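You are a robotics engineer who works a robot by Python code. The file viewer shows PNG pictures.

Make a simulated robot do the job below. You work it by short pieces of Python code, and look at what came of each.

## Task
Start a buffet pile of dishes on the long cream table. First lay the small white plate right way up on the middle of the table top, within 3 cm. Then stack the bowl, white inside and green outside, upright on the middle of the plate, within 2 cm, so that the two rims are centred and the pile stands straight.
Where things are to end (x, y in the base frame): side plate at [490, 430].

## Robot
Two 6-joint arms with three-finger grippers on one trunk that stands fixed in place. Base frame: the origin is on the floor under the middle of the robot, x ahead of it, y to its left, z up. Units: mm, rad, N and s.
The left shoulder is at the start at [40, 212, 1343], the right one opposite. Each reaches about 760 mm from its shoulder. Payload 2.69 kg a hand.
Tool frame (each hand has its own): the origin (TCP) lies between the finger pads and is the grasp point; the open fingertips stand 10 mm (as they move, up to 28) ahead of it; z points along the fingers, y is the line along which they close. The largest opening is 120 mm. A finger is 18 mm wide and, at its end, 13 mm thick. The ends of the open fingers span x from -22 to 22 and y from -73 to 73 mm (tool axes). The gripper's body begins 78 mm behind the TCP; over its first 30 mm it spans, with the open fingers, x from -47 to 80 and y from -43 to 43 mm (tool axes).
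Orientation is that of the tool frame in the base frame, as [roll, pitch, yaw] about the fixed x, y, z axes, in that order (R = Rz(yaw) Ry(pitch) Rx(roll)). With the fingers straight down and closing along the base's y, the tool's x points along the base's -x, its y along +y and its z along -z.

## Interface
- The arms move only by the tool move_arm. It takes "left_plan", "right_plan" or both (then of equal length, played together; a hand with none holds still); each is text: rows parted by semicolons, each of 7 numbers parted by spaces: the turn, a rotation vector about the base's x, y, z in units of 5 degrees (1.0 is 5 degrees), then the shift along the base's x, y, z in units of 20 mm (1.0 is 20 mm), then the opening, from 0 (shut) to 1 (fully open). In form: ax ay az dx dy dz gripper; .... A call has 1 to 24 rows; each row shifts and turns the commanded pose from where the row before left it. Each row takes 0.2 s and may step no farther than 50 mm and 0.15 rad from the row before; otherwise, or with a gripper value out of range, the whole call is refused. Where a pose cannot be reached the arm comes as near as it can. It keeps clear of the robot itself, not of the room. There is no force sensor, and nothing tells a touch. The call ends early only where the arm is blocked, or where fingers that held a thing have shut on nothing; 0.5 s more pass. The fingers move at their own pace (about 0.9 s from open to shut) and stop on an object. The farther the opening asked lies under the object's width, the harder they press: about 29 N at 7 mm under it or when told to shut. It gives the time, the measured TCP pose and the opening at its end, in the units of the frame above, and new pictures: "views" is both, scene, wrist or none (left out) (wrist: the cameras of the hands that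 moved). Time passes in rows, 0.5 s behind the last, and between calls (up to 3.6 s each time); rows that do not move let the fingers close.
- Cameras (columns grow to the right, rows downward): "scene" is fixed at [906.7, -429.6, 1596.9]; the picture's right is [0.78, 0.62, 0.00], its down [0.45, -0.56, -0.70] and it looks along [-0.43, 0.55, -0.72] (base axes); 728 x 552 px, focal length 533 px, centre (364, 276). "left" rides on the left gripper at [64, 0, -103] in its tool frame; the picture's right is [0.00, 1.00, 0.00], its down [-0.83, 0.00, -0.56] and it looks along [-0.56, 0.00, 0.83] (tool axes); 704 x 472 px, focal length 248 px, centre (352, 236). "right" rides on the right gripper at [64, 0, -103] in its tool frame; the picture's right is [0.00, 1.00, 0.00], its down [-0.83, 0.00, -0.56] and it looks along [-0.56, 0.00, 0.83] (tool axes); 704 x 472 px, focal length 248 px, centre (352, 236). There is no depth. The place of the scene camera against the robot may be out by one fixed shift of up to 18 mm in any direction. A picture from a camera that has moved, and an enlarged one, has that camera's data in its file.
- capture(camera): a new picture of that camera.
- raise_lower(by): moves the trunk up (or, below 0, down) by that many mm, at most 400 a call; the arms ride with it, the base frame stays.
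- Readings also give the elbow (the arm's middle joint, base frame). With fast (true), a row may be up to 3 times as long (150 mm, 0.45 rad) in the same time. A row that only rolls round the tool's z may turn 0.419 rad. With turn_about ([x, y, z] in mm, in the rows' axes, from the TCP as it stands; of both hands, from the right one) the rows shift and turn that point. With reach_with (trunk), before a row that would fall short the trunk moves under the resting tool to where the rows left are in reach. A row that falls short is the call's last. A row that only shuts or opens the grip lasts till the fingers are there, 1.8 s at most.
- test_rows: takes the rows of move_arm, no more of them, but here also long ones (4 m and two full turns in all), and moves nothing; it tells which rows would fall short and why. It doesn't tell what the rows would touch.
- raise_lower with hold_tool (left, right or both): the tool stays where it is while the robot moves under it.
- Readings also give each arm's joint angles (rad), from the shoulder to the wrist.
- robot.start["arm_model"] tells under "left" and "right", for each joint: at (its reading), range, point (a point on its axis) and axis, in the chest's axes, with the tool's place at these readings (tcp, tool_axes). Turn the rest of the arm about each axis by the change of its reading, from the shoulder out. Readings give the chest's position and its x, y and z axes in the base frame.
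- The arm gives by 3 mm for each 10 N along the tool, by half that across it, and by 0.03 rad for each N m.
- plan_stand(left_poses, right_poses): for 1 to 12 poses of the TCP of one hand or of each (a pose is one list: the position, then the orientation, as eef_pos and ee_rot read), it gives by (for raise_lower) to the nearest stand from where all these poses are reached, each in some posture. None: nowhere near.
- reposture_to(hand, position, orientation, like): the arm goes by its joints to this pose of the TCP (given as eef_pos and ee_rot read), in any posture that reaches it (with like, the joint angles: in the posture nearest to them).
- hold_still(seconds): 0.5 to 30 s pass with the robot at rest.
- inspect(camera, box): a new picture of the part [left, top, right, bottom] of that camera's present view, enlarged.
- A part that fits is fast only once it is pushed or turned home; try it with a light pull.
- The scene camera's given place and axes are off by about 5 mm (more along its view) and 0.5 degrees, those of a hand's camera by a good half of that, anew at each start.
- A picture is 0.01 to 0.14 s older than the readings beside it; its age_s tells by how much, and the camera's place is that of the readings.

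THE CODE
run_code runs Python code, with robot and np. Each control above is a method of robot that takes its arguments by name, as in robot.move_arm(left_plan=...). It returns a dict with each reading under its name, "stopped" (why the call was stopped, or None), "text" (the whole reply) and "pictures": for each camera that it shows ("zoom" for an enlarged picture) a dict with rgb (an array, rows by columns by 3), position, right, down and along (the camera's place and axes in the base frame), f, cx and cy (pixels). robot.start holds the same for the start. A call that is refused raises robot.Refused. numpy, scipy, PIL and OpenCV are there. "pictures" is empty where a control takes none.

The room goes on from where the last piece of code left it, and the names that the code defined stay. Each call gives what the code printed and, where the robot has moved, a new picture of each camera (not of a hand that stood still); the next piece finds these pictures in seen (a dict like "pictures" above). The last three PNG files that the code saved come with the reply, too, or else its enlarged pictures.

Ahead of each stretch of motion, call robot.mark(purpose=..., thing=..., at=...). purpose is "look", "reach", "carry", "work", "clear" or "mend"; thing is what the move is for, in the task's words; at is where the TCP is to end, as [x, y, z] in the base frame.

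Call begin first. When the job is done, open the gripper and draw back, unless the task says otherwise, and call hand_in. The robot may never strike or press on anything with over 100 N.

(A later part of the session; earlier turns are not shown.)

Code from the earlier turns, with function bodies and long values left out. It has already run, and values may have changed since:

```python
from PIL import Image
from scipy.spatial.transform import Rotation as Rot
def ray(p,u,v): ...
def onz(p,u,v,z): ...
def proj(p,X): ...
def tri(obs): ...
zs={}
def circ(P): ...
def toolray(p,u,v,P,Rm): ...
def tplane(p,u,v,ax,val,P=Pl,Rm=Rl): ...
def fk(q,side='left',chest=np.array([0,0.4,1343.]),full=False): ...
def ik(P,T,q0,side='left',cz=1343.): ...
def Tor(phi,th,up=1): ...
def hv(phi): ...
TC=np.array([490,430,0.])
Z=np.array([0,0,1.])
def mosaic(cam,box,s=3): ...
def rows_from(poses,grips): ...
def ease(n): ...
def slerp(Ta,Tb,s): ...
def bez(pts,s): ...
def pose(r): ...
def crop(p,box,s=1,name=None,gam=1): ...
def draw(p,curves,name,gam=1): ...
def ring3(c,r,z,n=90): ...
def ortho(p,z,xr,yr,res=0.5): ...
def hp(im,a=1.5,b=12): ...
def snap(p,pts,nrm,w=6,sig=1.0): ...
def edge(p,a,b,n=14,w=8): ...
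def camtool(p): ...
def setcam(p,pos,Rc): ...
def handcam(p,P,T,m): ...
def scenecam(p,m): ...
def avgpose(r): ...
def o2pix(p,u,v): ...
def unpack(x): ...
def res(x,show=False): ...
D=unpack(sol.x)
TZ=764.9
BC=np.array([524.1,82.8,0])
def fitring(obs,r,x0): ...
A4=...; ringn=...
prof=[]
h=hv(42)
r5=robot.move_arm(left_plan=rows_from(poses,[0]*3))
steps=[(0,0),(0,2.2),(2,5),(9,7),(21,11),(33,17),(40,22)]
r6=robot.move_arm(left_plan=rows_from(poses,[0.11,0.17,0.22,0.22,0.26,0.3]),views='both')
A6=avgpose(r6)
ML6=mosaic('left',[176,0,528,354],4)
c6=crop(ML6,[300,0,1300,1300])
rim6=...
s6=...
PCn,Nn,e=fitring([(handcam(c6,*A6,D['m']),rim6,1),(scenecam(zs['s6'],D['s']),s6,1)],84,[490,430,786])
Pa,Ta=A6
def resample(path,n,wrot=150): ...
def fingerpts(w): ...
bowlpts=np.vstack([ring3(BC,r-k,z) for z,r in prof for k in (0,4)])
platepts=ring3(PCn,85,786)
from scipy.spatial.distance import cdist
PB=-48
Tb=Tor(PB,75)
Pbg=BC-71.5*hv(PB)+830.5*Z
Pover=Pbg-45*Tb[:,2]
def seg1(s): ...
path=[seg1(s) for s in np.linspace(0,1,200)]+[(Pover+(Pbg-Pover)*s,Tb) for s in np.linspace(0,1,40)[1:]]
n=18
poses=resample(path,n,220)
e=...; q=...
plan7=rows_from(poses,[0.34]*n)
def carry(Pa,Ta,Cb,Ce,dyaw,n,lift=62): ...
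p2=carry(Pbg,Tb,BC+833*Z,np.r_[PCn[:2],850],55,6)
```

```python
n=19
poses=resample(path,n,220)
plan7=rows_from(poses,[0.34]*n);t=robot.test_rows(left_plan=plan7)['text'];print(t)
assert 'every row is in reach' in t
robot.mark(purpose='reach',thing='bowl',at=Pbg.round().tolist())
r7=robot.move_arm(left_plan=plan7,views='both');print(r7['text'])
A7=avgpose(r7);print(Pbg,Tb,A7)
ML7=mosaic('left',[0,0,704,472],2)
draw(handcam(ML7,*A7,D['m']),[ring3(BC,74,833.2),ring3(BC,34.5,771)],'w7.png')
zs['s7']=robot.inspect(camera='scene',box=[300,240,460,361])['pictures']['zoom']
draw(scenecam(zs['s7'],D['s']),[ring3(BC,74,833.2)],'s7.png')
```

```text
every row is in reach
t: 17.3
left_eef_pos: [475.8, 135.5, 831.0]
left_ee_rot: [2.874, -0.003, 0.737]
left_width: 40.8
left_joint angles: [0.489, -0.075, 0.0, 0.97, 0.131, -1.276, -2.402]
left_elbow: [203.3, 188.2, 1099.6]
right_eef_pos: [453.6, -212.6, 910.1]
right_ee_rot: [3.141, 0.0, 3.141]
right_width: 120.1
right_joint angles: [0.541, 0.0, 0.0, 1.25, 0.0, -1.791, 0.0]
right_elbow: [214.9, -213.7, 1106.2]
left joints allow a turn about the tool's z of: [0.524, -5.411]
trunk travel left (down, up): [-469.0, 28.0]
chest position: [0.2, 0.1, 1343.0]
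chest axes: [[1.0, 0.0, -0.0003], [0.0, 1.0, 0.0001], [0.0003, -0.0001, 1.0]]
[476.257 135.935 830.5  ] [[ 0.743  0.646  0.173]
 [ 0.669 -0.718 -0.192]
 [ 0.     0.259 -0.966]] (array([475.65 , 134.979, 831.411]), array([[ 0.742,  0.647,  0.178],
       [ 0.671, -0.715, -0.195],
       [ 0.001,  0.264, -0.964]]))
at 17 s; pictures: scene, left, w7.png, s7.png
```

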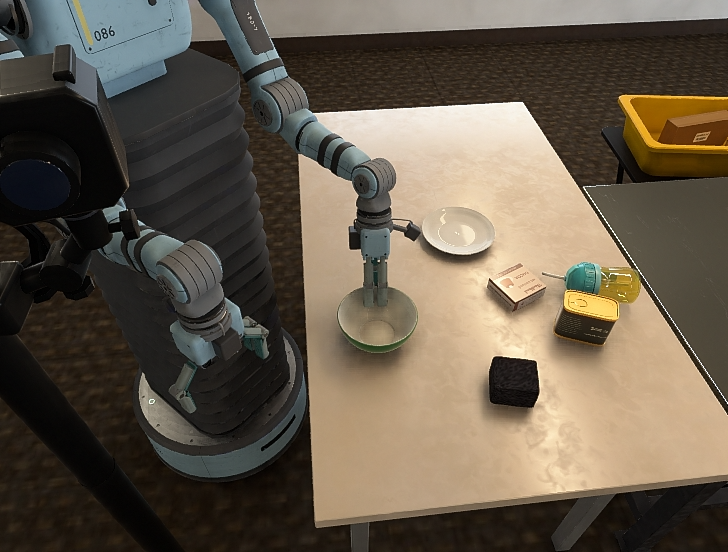

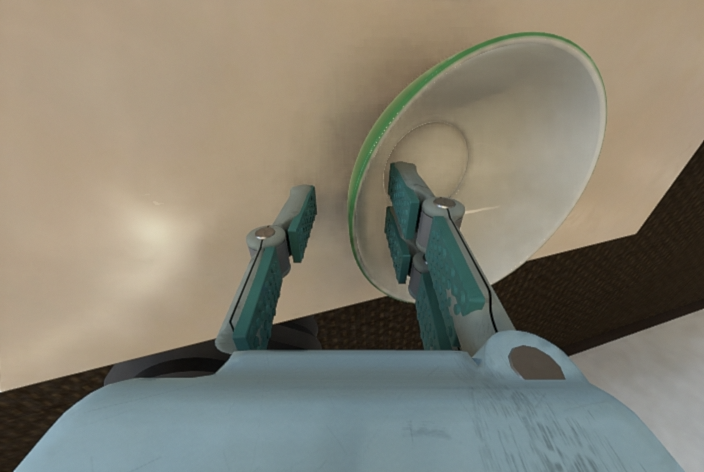

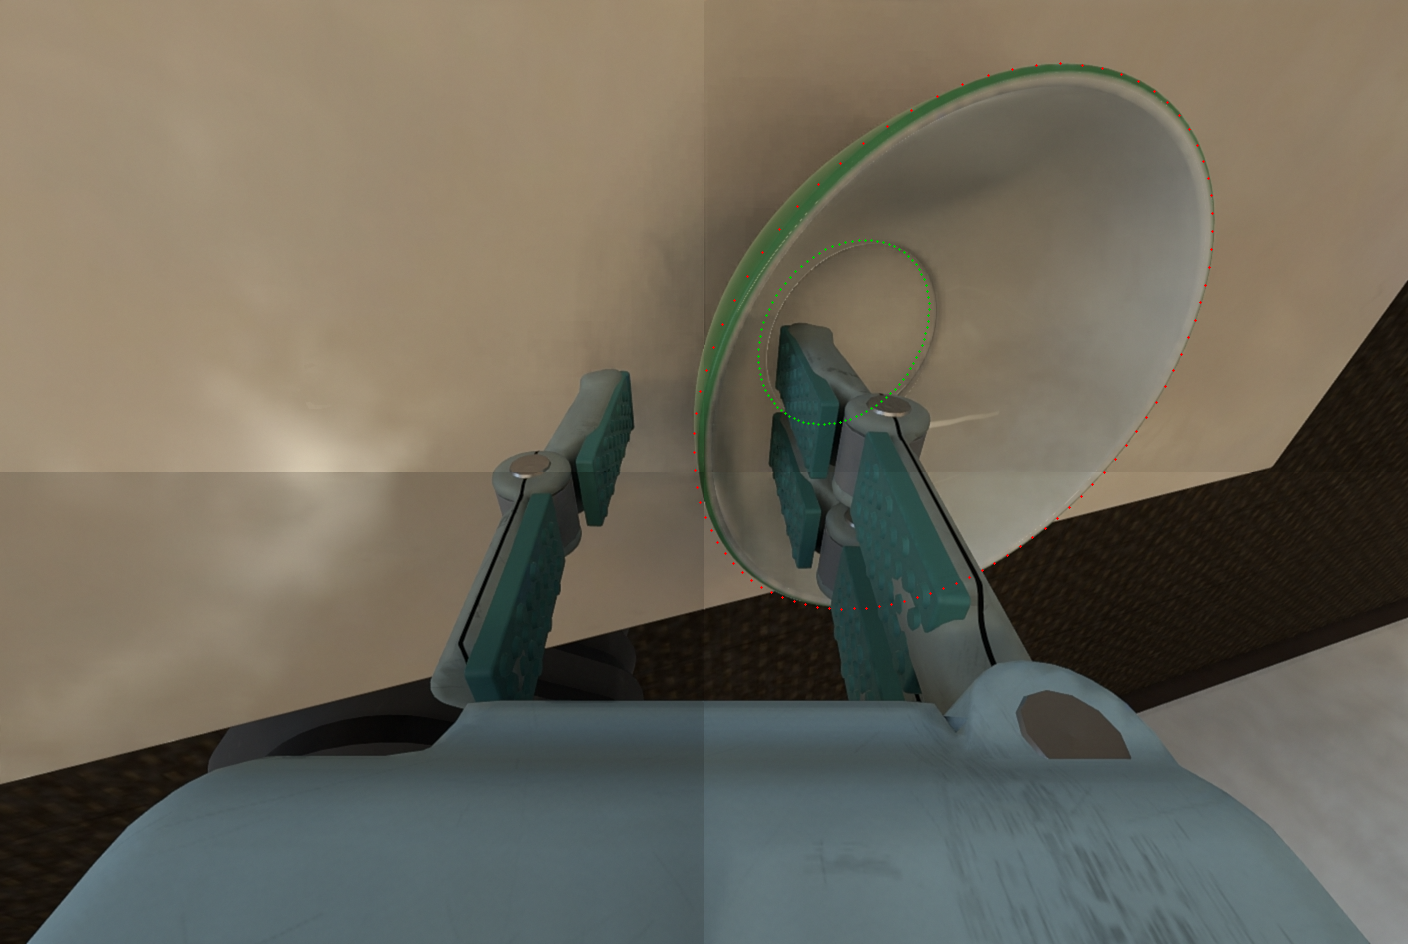

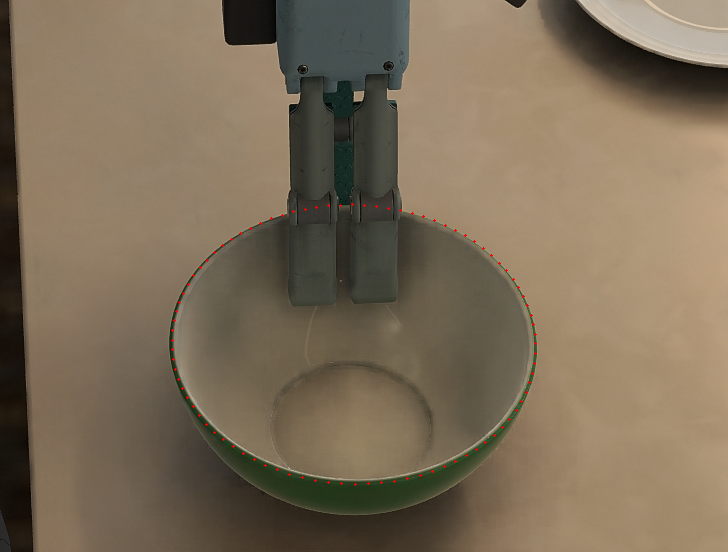

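```python
Pa,Ta=A7
Pb=Pa+2*hv(PB)+0.8*Ta[:,0]
robot.mark(purpose='reach',thing='bowl',at=Pb.round().tolist())
r8=robot.move_arm(left_plan=rows_from([(Pa,Ta),(Pb,Ta),(Pb,Ta)],[0.17,0]),views='both');print(r8['text'])
A8=avgpose(r8);print(A8)
ML8=mosaic('left',[0,0,704,472],2)
draw(handcam(ML8,*A8,D['m']),[ring3(BC,74,833.2),ring3(BC,34.5,771)],'w8.png')
zs['s8']=robot.inspect(camera='scene',box=[300,240,460,361])['pictures']['zoom']
draw(scenecam(zs['s8'],D['s']),[ring3(BC,74,833.2)],'s8.png')
```

```text
t: 18.0
left_eef_pos: [477.4, 134.8, 829.7]
left_ee_rot: [2.879, -0.002, 0.734]
left_width: 14.9
left_joint angles: [0.503, -0.077, 0.0, 0.942, 0.127, -1.262, -2.403]
left_elbow: [202.6, 190.9, 1099.1]
right_eef_pos: [453.4, -212.8, 910.1]
right_ee_rot: [3.141, 0.0, 3.141]
right_width: 120.1
right_joint angles: [0.541, 0.0, 0.0, 1.25, 0.0, -1.791, 0.0]
right_elbow: [214.9, -213.7, 1106.2]
left joints allow a turn about the tool's z of: [0.524, -5.411]
trunk travel left (down, up): [-469.0, 28.0]
chest position: [-0.0, -0.1, 1343.0]
chest axes: [[1.0, -0.0001, -0.0001], [0.0001, 1.0, 0.0002], [0.0001, -0.0002, 1.0]]
(array([477.852, 134.565, 830.061]), array([[ 0.743,  0.646,  0.177],
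       [ 0.669, -0.717, -0.193],
       [ 0.002,  0.261, -0.965]]))
at 18 s; pictures: scene, left, w8.png, s8.png
```

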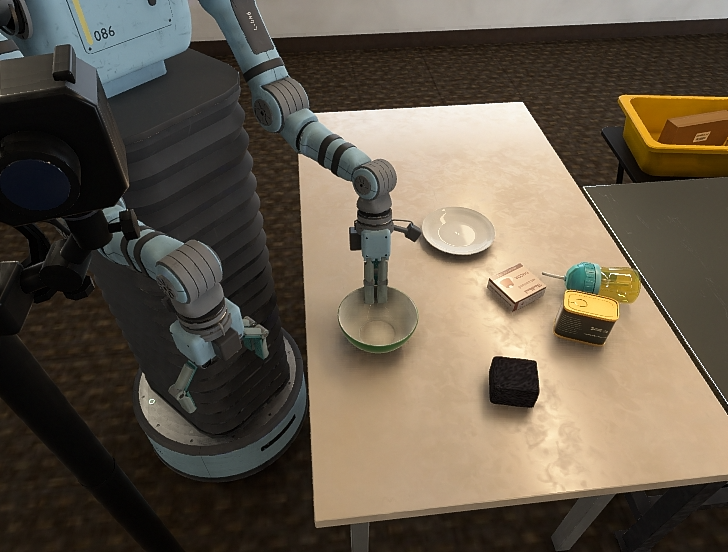

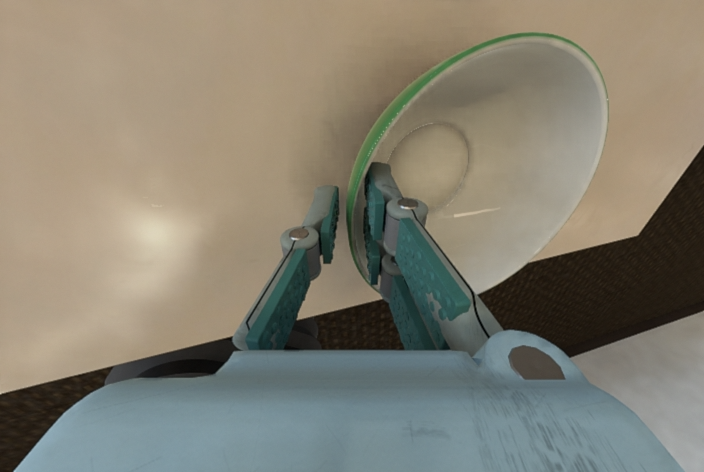

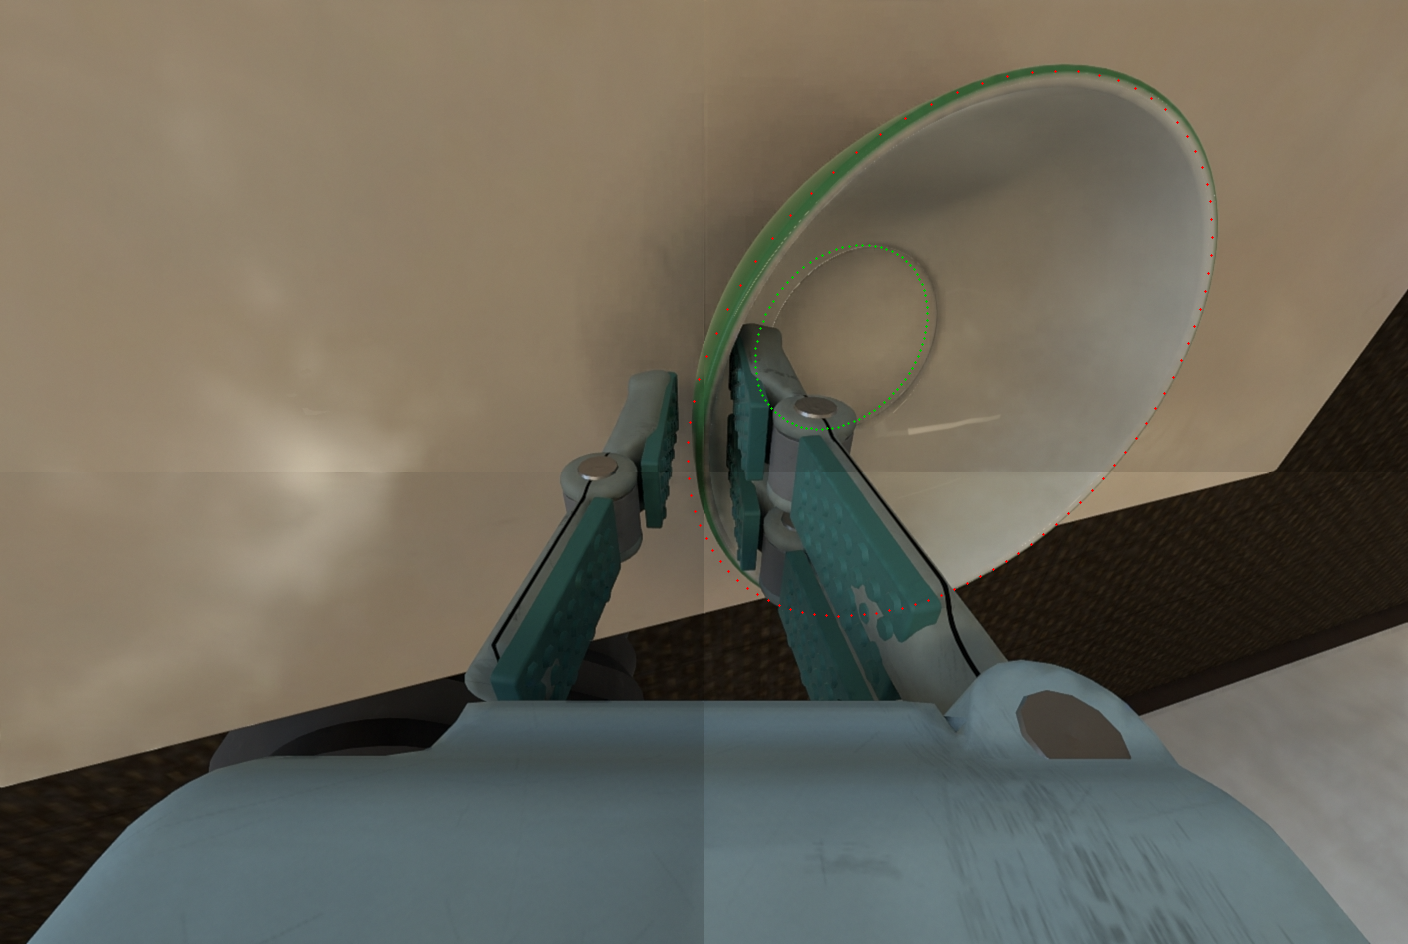

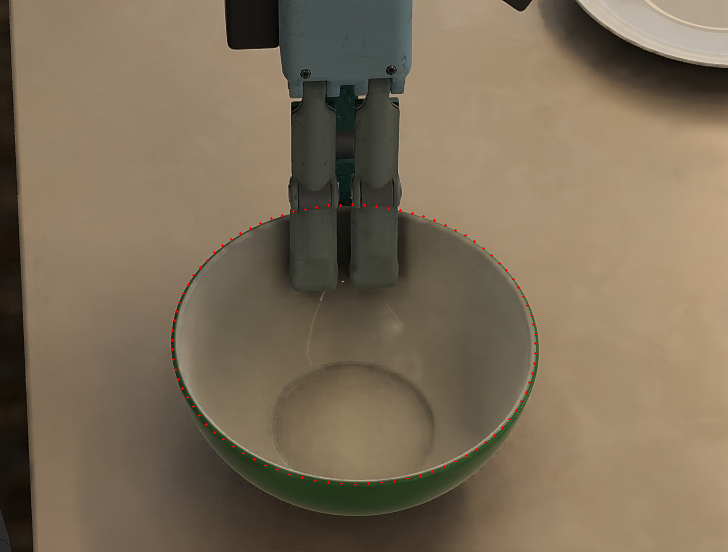

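```python
r9=robot.capture(camera='left');print(r9['text']);print(r9.keys())
ML8=mosaic('left',[0,0,704,472],2)
draw(handcam(ML8,*A8,D['m']),[ring3(BC,74,833.2),ring3(BC,34.5,771)],'w8.png')
zs['s8']=robot.inspect(camera='scene',box=[300,240,460,361])['pictures']['zoom']
draw(scenecam(zs['s8'],D['s']),[ring3(BC,74,833.2)],'s8.png')
```

```text
taken
dict_keys(['stopped', 'text', 'taken', 'pictures'])
at 18 s; pictures: w8.png, s8.png
```

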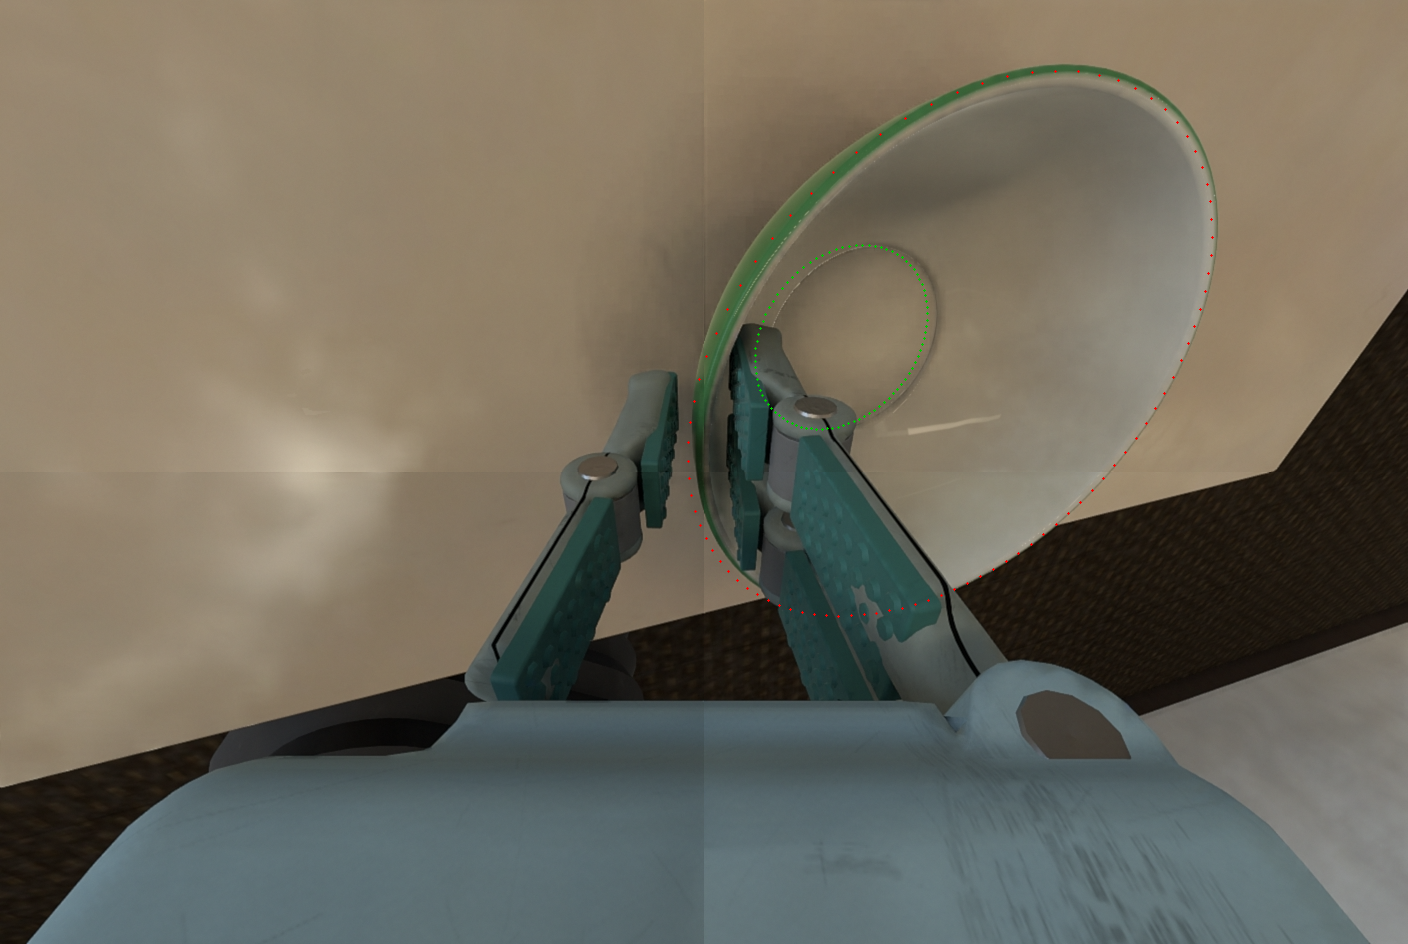

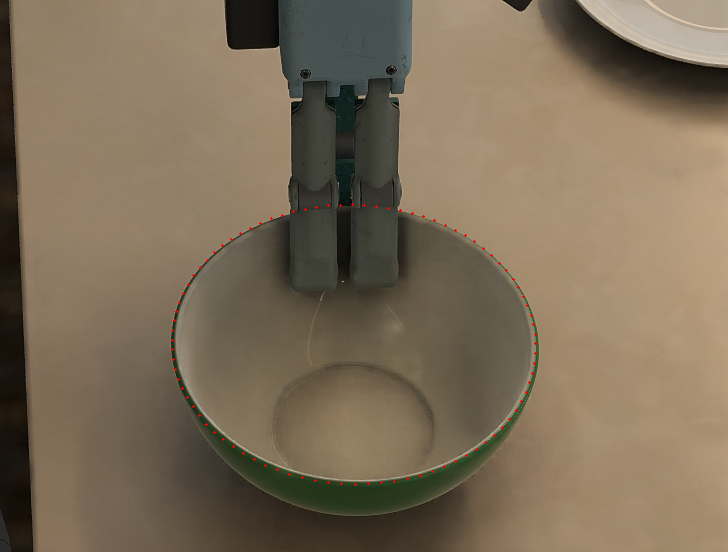

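```python
r9=robot.hold_still(seconds=0.5);print(r9['text'])
zz=robot.inspect(camera='left',box=[262,150,442,270])['pictures']['zoom']
Image.fromarray(zz['rgb']).save('w9.png')
```

```text
t: 18.5
left_eef_pos: [477.3, 134.8, 829.7]
left_ee_rot: [2.877, -0.002, 0.734]
left_width: 14.9
left_joint angles: [0.501, -0.077, 0.0, 0.944, 0.127, -1.262, -2.403]
left_elbow: [204.1, 187.2, 1097.5]
right_eef_pos: [453.5, -212.8, 910.1]
right_ee_rot: [3.141, 0.0, 3.141]
right_width: 120.1
right_joint angles: [0.541, 0.0, 0.0, 1.25, 0.0, -1.791, 0.0]
right_elbow: [214.9, -213.7, 1106.2]
trunk travel left (down, up): [-469.0, 28.0]
chest position: [-0.0, -0.0, 1343.0]
chest axes: [[1.0, -0.0001, -0.0002], [0.0001, 1.0, 0.0002], [0.0002, -0.0002, 1.0]]
at 19 s; pictures: scene, w9.png
```

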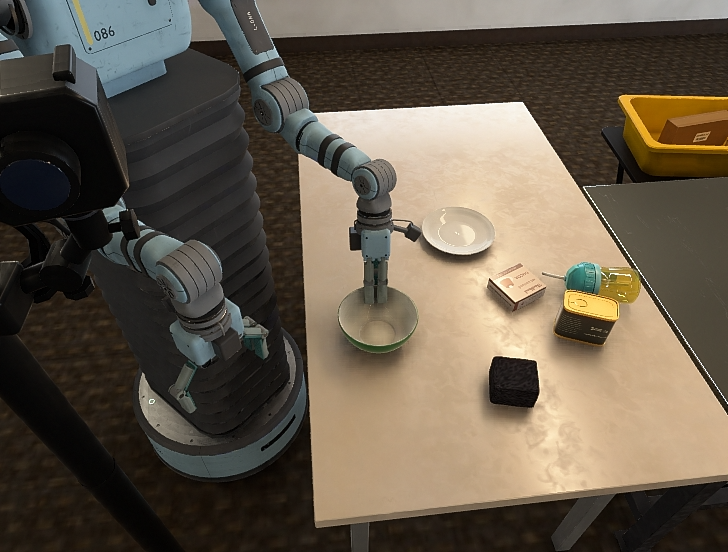

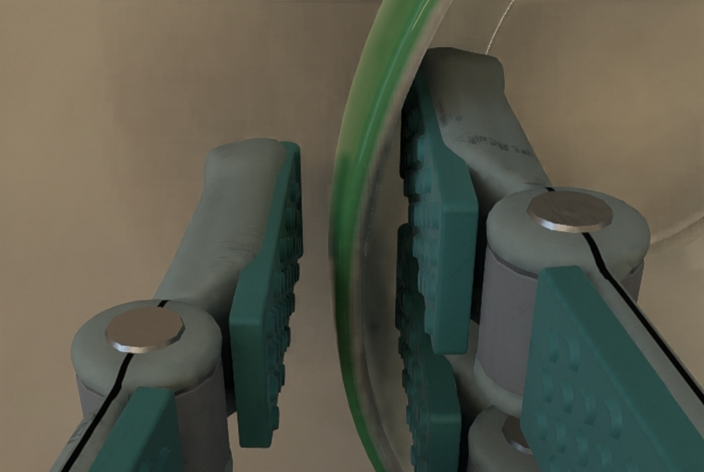

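```python
Pa,Ta=A8
poses=[(Pa+u*Z,Ta) for u in (0,5,14,24,30)]
robot.mark(purpose='carry',thing='bowl',at=(np.r_[PCn[:2],837]-71*hv(7)).round().tolist())
r10=robot.move_arm(left_plan=rows_from(poses,[0]*4),views='both');print(r10['text'])
A10=avgpose(r10);print(A10)
ML10=mosaic('left',[0,0,704,472],2)
draw(handcam(ML10,*A10,D['m']),[ring3(BC,74,863.2),ring3(BC,34.5,801)],'w10.png')
zs['s10']=robot.inspect(camera='scene',box=[300,240,460,361])['pictures']['zoom']
draw(scenecam(zs['s10'],D['s']),[ring3(BC,74,863.2)],'s10.png')
```

```text
t: 19.8
left_eef_pos: [476.7, 134.7, 860.1]
left_ee_rot: [2.887, 0.0, 0.737]
left_width: 14.6
left_joint angles: [0.482, -0.087, 0.0, 1.107, 0.106, -1.41, -2.379]
left_elbow: [200.5, 186.6, 1096.3]
right_eef_pos: [453.8, -212.6, 910.0]
right_ee_rot: [3.141, -0.002, 3.141]
right_width: 120.1
right_joint angles: [0.541, 0.0, 0.0, 1.25, 0.0, -1.791, 0.0]
right_elbow: [214.9, -213.7, 1106.2]
left joints allow a turn about the tool's z of: [0.524, -5.236]
trunk travel left (down, up): [-469.0, 28.0]
chest position: [1.1, 0.8, 1342.1]
chest axes: [[1.0, 0.0, -0.0006], [0.0, 1.0, -0.0001], [0.0006, 0.0001, 1.0]]
(array([477.721, 134.943, 860.492]), array([[ 0.741,  0.649,  0.171],
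       [ 0.671, -0.717, -0.187],
       [ 0.001,  0.253, -0.968]]))
at 20 s; pictures: scene, left, w10.png, s10.png
```

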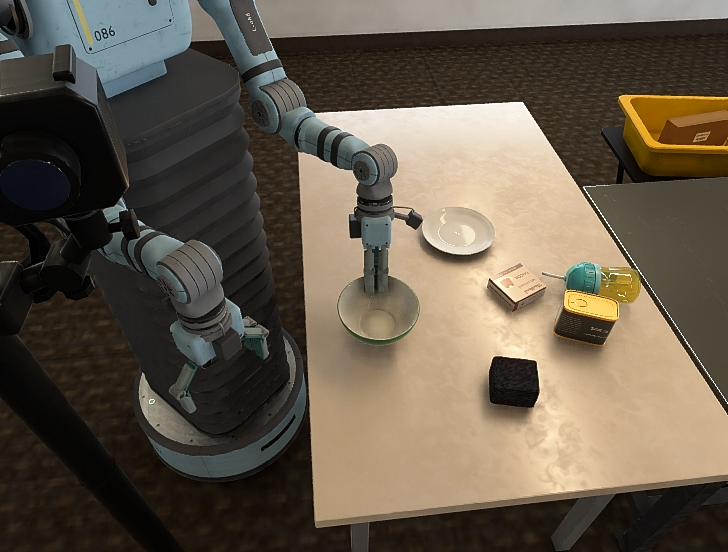

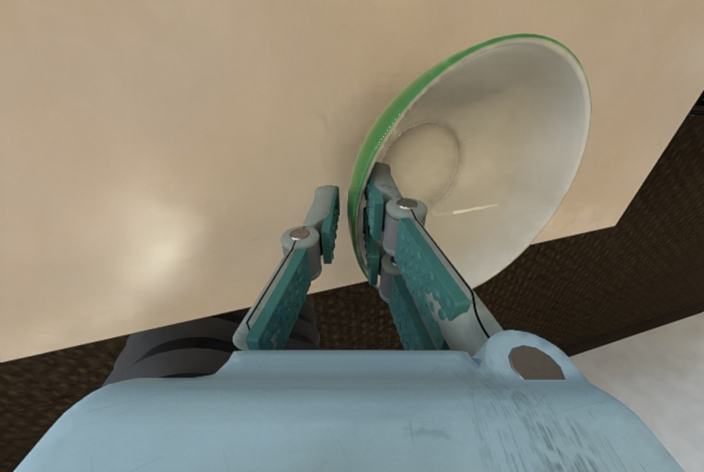

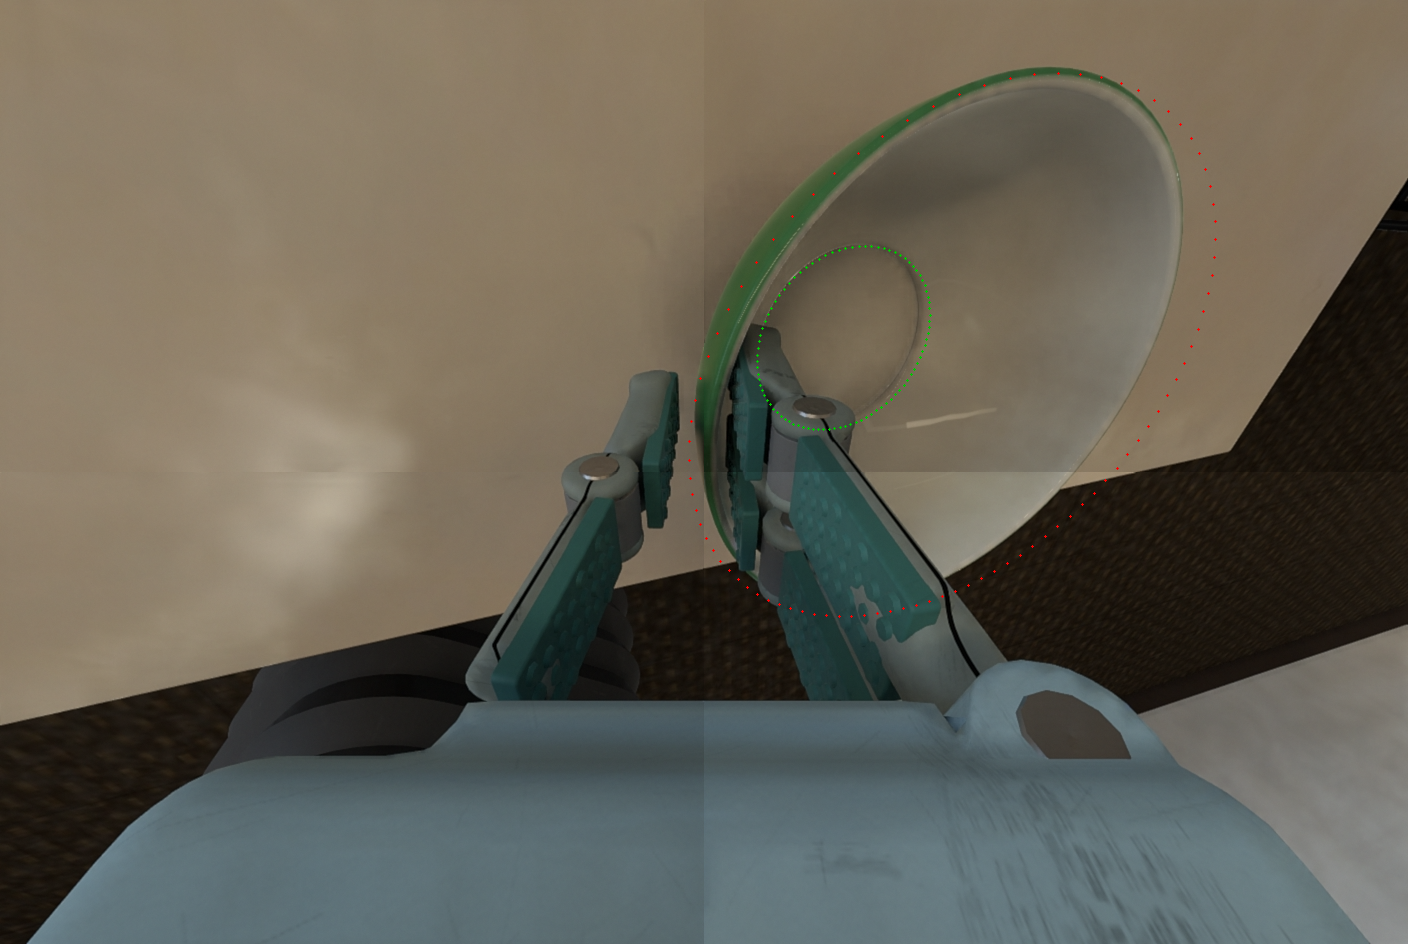

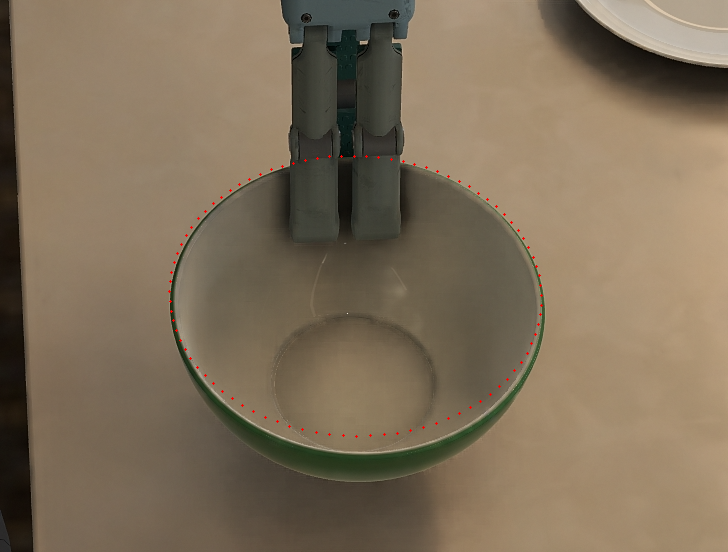

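```python
b7=[(900,118),(960,86),(1020,67),(1080,64),(1140,80),(1185,120),(1210,180),(1212,250),(1195,325),(1160,400),(1110,468),(1055,522),(990,566),(805,602),(760,583),(722,540)]
b10=[(900,120),(950,90),(1000,72),(1055,67),(1110,79),(1155,113),(1178,165),(1181,235),(1168,305),(1140,378),(1100,443),(1055,494),(1000,543),(950,575),(735,560),(712,522)]
s10=[(171,300),(182,250),(215,205),(265,173),(430,168),(485,198),(525,245),(545,305),(537,360),(505,408),(450,440),(365,455),(290,445),(225,410),(183,355)]
s7=[(170,345),(182,290),(215,250),(265,222),(430,220),(480,245),(520,290),(537,345),(528,392),(495,438),(440,470),(360,484),(285,474),(220,440),(182,395)]
print(fitring([(handcam(ML7,*A7,D['m']),b7,1)],74,[524,83,833]))
print(fitring([(handcam(ML7,*A7,D['m']),b7,1),(scenecam(zs['s7'],D['s']),s7,1)],74,[524,83,833]))
print(fitring([(handcam(ML10,*A10,D['m']),b10,1)],74,[524,83,860]))
Cb,Nb,e=fitring([(handcam(ML10,*A10,D['m']),b10,1),(scenecam(zs['s10'],D['s']),s10,1)],74,[524,83,860]);print(Cb,Nb,e)
print('tilt along',np.degrees(Nb@hv(PB)),'across',np.degrees(Nb@hv(PB+90)))
ML10b=mosaic('left',[0,0,704,472],2)
draw(handcam(ML10b,*A10,D['m']),[ringn(Cb,Nb,74)],'w10.png')
```

```text
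(array([525.159,  81.942, 832.882]), array([0.005, 0.007, 1.   ]), np.float64(0.12028799067694472))
(array([524.747,  82.011, 833.453]), array([ 0.004, -0.002,  1.   ]), np.float64(0.46642903546553))
(array([527.048,  81.845, 858.41 ]), array([ 0.064, -0.057,  0.996]), np.float64(0.19393318888374753))
[526.8    81.896 859.242] [ 0.072 -0.066  0.995] 0.5272259018265386
tilt along 5.5589438131263655 across 0.5627735422163967
at 20 s; pictures: w10.png
```

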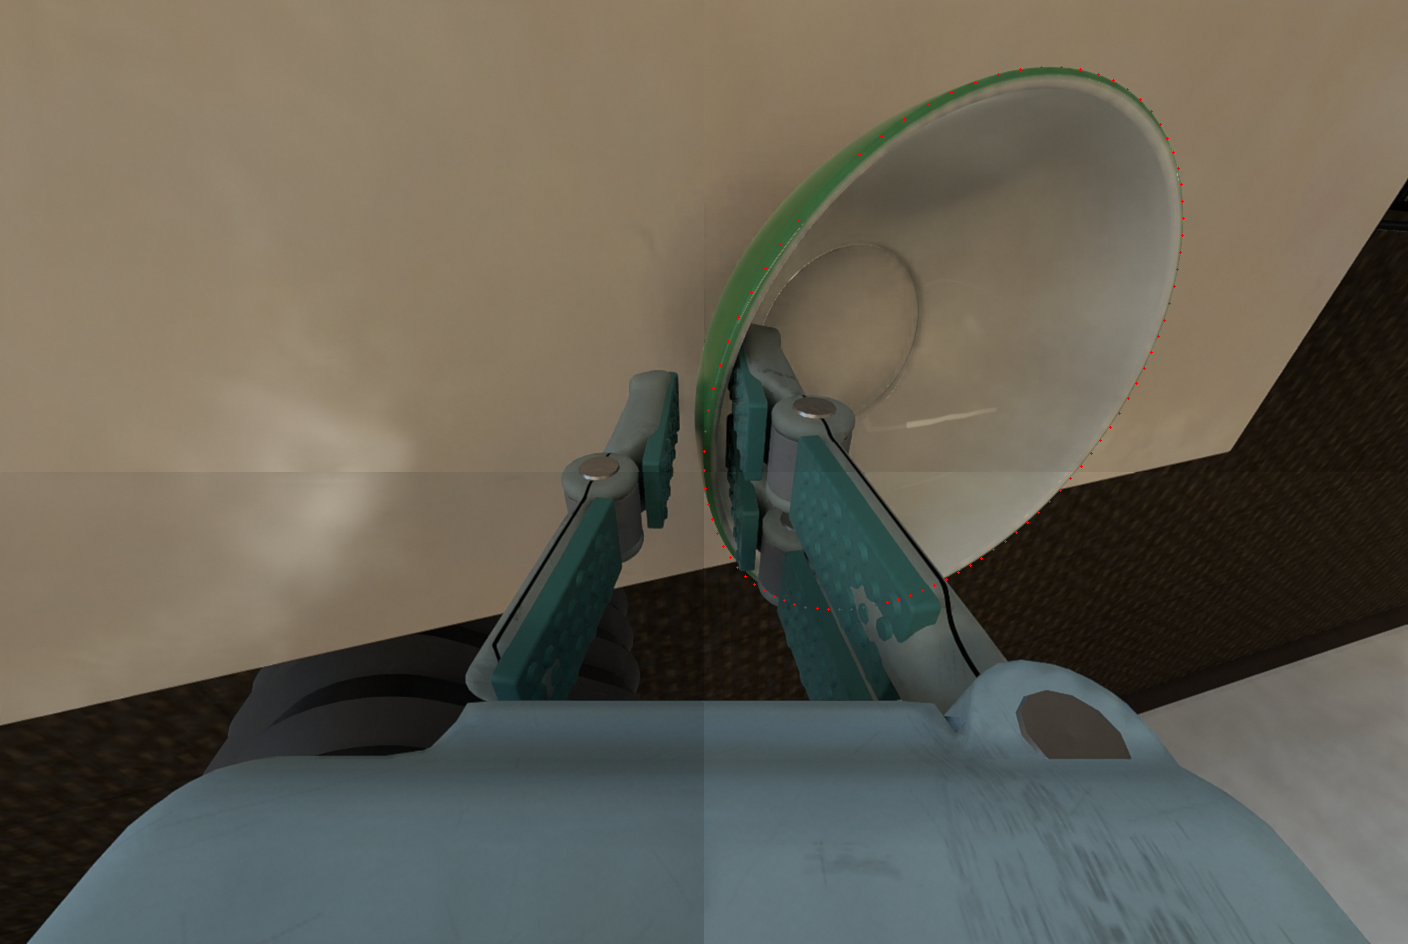

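```python
Pa,Ta=A10
Nb=np.array([0.067,-0.062,0.9958]);Nb/=np.linalg.norm(Nb)
offb=Ta.T@(Cb-Pa);nb_t=Ta.T@Nb
lev=np.cross(Nb,Z)
Ce=np.r_[PCn[:2],853]
n=14;poses=[]
for s in ease(n):
    C=bez([Cb,Cb+np.array([-8,50,36]),Ce+np.array([0,-8,52]),Ce],s);w=3*s*s-2*s**3
    T=Rot.from_rotvec([0,0,np.radians(52*w)]).as_matrix()@Rot.from_rotvec(lev*min(1,s*2)).as_matrix()@Ta
    poses.append((C-T@offb,T));print(C.round(),end=' ')
plan=rows_from(poses,[0]*n);print();print(max(np.linalg.norm(b[0]-a[0]) for a,b in zip(poses[:-1],poses[1:])))
t=robot.test_rows(left_plan=plan)['text'];print(t)
assert 'every row is in reach' in t
robot.mark(purpose='carry',thing='bowl',at=(poses[-1][0]-13*Z).round().tolist())
r11=robot.move_arm(left_plan=plan,views='both');print(r11['text'])
A11=avgpose(r11);print(poses[-1],A11)
C11=A11[0]+A11[1]@offb;N11=A11[1]@nb_t;print(C11,N11)
ML11=mosaic('left',[0,0,704,472],2)
draw(handcam(ML11,*A11,D['m']),[ringn(C11,N11,74),ring3(PCn,84,786)],'w11.png')
zs['s11']=robot.inspect(camera='scene',box=[397,165,524,261])['pictures']['zoom']
draw(scenecam(zs['s11'],D['s']),[ringn(C11,N11,74),ring3(PCn,84,786)],'s11.png')
```

```text
[527.  82. 859.] [526.  88. 863.] [524.  99. 868.] [522. 118. 873.] [519. 146. 879.] [515. 182. 884.] [510. 226. 888.] [505. 273. 889.] [501. 319. 888.] [497. 359. 885.] [494. 391. 879.] [492. 413. 872.] [490. 426. 865.] [490. 431. 858.] [490. 433. 853.] 
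39.53806016981293
every row is in reach
t: 23.2
left_eef_pos: [416.5, 426.5, 847.8]
left_ee_rot: [2.792, -0.001, 1.641]
left_width: 14.6
left_joint angles: [0.182, 0.555, 0.0, 1.243, 0.585, -1.122, -1.682]
left_elbow: [112.8, 366.9, 1103.5]
right_eef_pos: [453.8, -212.1, 910.1]
right_ee_rot: [3.141, 0.0, 3.141]
right_width: 120.1
right_joint angles: [0.541, 0.0, 0.0, 1.25, 0.0, -1.791, 0.0]
right_elbow: [214.9, -213.7, 1106.2]
left joints allow a turn about the tool's z of: [1.222, -4.538]
trunk travel left (down, up): [-469.0, 28.0]
chest position: [1.0, 1.3, 1342.1]
chest axes: [[1.0, 0.0, -0.0005], [0.0, 1.0, -0.0005], [0.0005, 0.0005, 1.0]]
(array([418.054, 426.988, 847.677]), array([[-0.073,  0.938,  0.338],
       [ 0.997,  0.065,  0.034],
       [ 0.009,  0.34 , -0.941]])) (array([417.717, 427.291, 848.412]), array([[-0.069,  0.937,  0.343],
       [ 0.998,  0.064,  0.025],
       [ 0.002,  0.344, -0.939]]))
[489.549 432.997 854.054] [-0.005  0.007  1.   ]
at 23 s; pictures: scene, left, w11.png, s11.png
```

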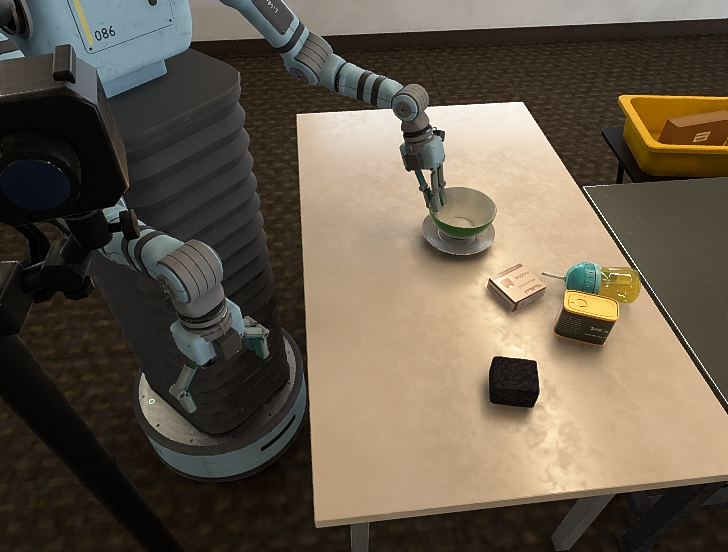

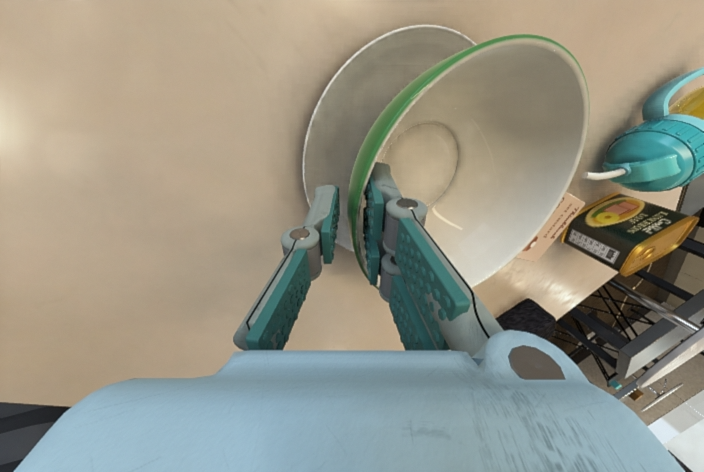

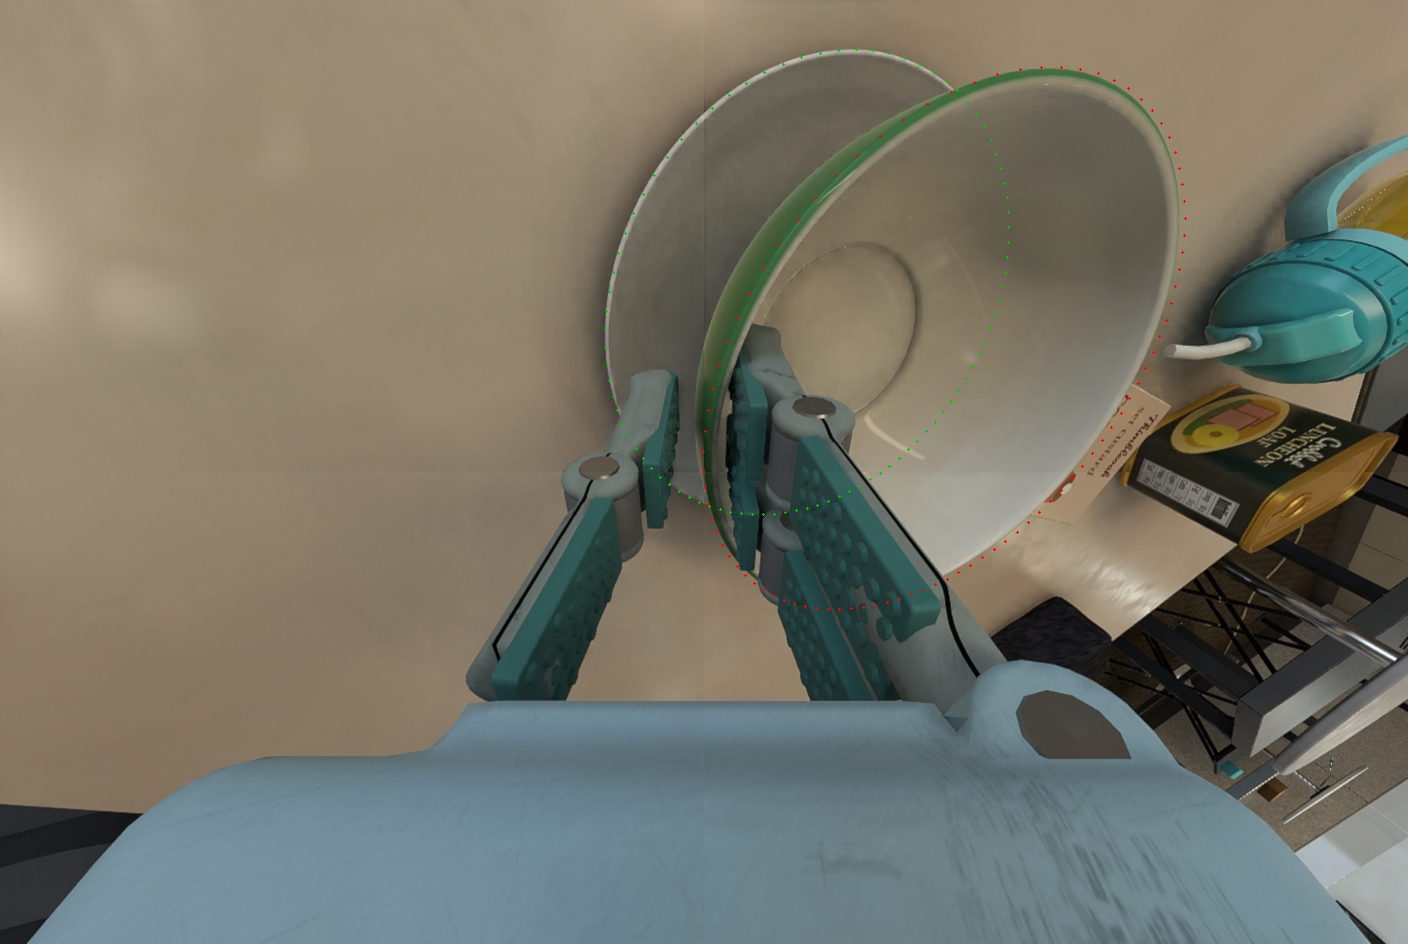

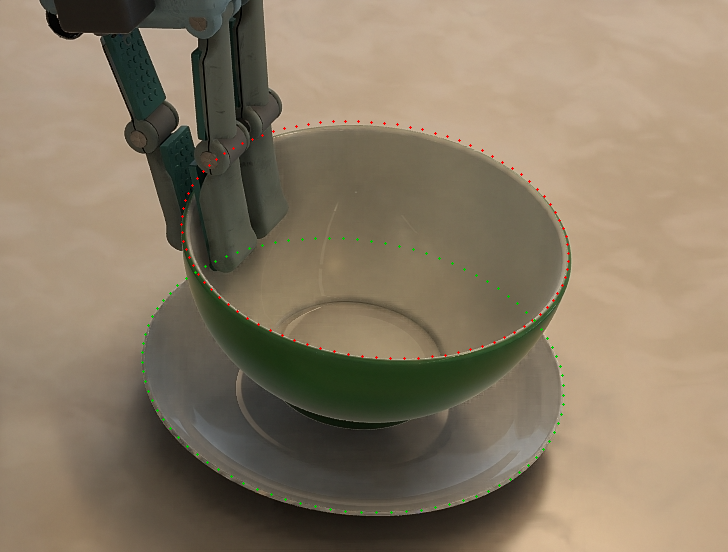

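```python
Pa,Ta=A11
poses=[(Pa-u*Z+np.array([0.5,0.4,0])*u/14,Ta) for u in (0,5,9.5,12.5,14)]
robot.mark(purpose='carry',thing='bowl',at=poses[-1][0].round().tolist())
r12=robot.move_arm(left_plan=rows_from(poses,[0]*4),views='both');print(r12['text'])
A12=avgpose(r12);print(A12)
C12=A12[0]+A12[1]@offb;N12=A12[1]@nb_t;print(C12,N12)
ML12=mosaic('left',[0,0,704,472],2)
draw(handcam(ML12,*A12,D['m']),[ringn(C12,N12,74),ring3(PCn,84,786)],'w12.png')
zs['s12']=robot.inspect(camera='scene',box=[397,165,524,261])['pictures']['zoom']
draw(scenecam(zs['s12'],D['s']),[ring3(PCn,74,840),ring3(PCn,84,786)],'s12.png',0.7)
```

```text
t: 24.4
left_eef_pos: [418.1, 427.3, 834.3]
left_ee_rot: [2.782, -0.008, 1.648]
left_width: 14.6
left_joint angles: [0.192, 0.529, 0.0, 1.18, 0.562, -1.066, -1.703]
left_elbow: [114.9, 360.8, 1099.8]
right_eef_pos: [453.5, -212.4, 910.3]
right_ee_rot: [3.141, 0.0, 3.141]
right_width: 120.1
right_joint angles: [0.541, 0.0, 0.0, 1.248, 0.0, -1.791, 0.0]
right_elbow: [214.9, -213.7, 1106.2]
left joints allow a turn about the tool's z of: [1.222, -4.712]
trunk travel left (down, up): [-469.0, 28.0]
chest position: [0.3, 0.5, 1342.5]
chest axes: [[1.0, 0.0, -0.0001], [0.0, 1.0, -0.0001], [0.0001, 0.0001, 1.0]]
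(array([418.401, 427.355, 834.569]), array([[-0.076,  0.934,  0.35 ],
       [ 0.997,  0.067,  0.035],
       [ 0.01 ,  0.352, -0.936]]))
[490.147 433.509 840.805] [-0.012 -0.001  1.   ]
at 24 s; pictures: scene, left, w12.png, s12.png
```

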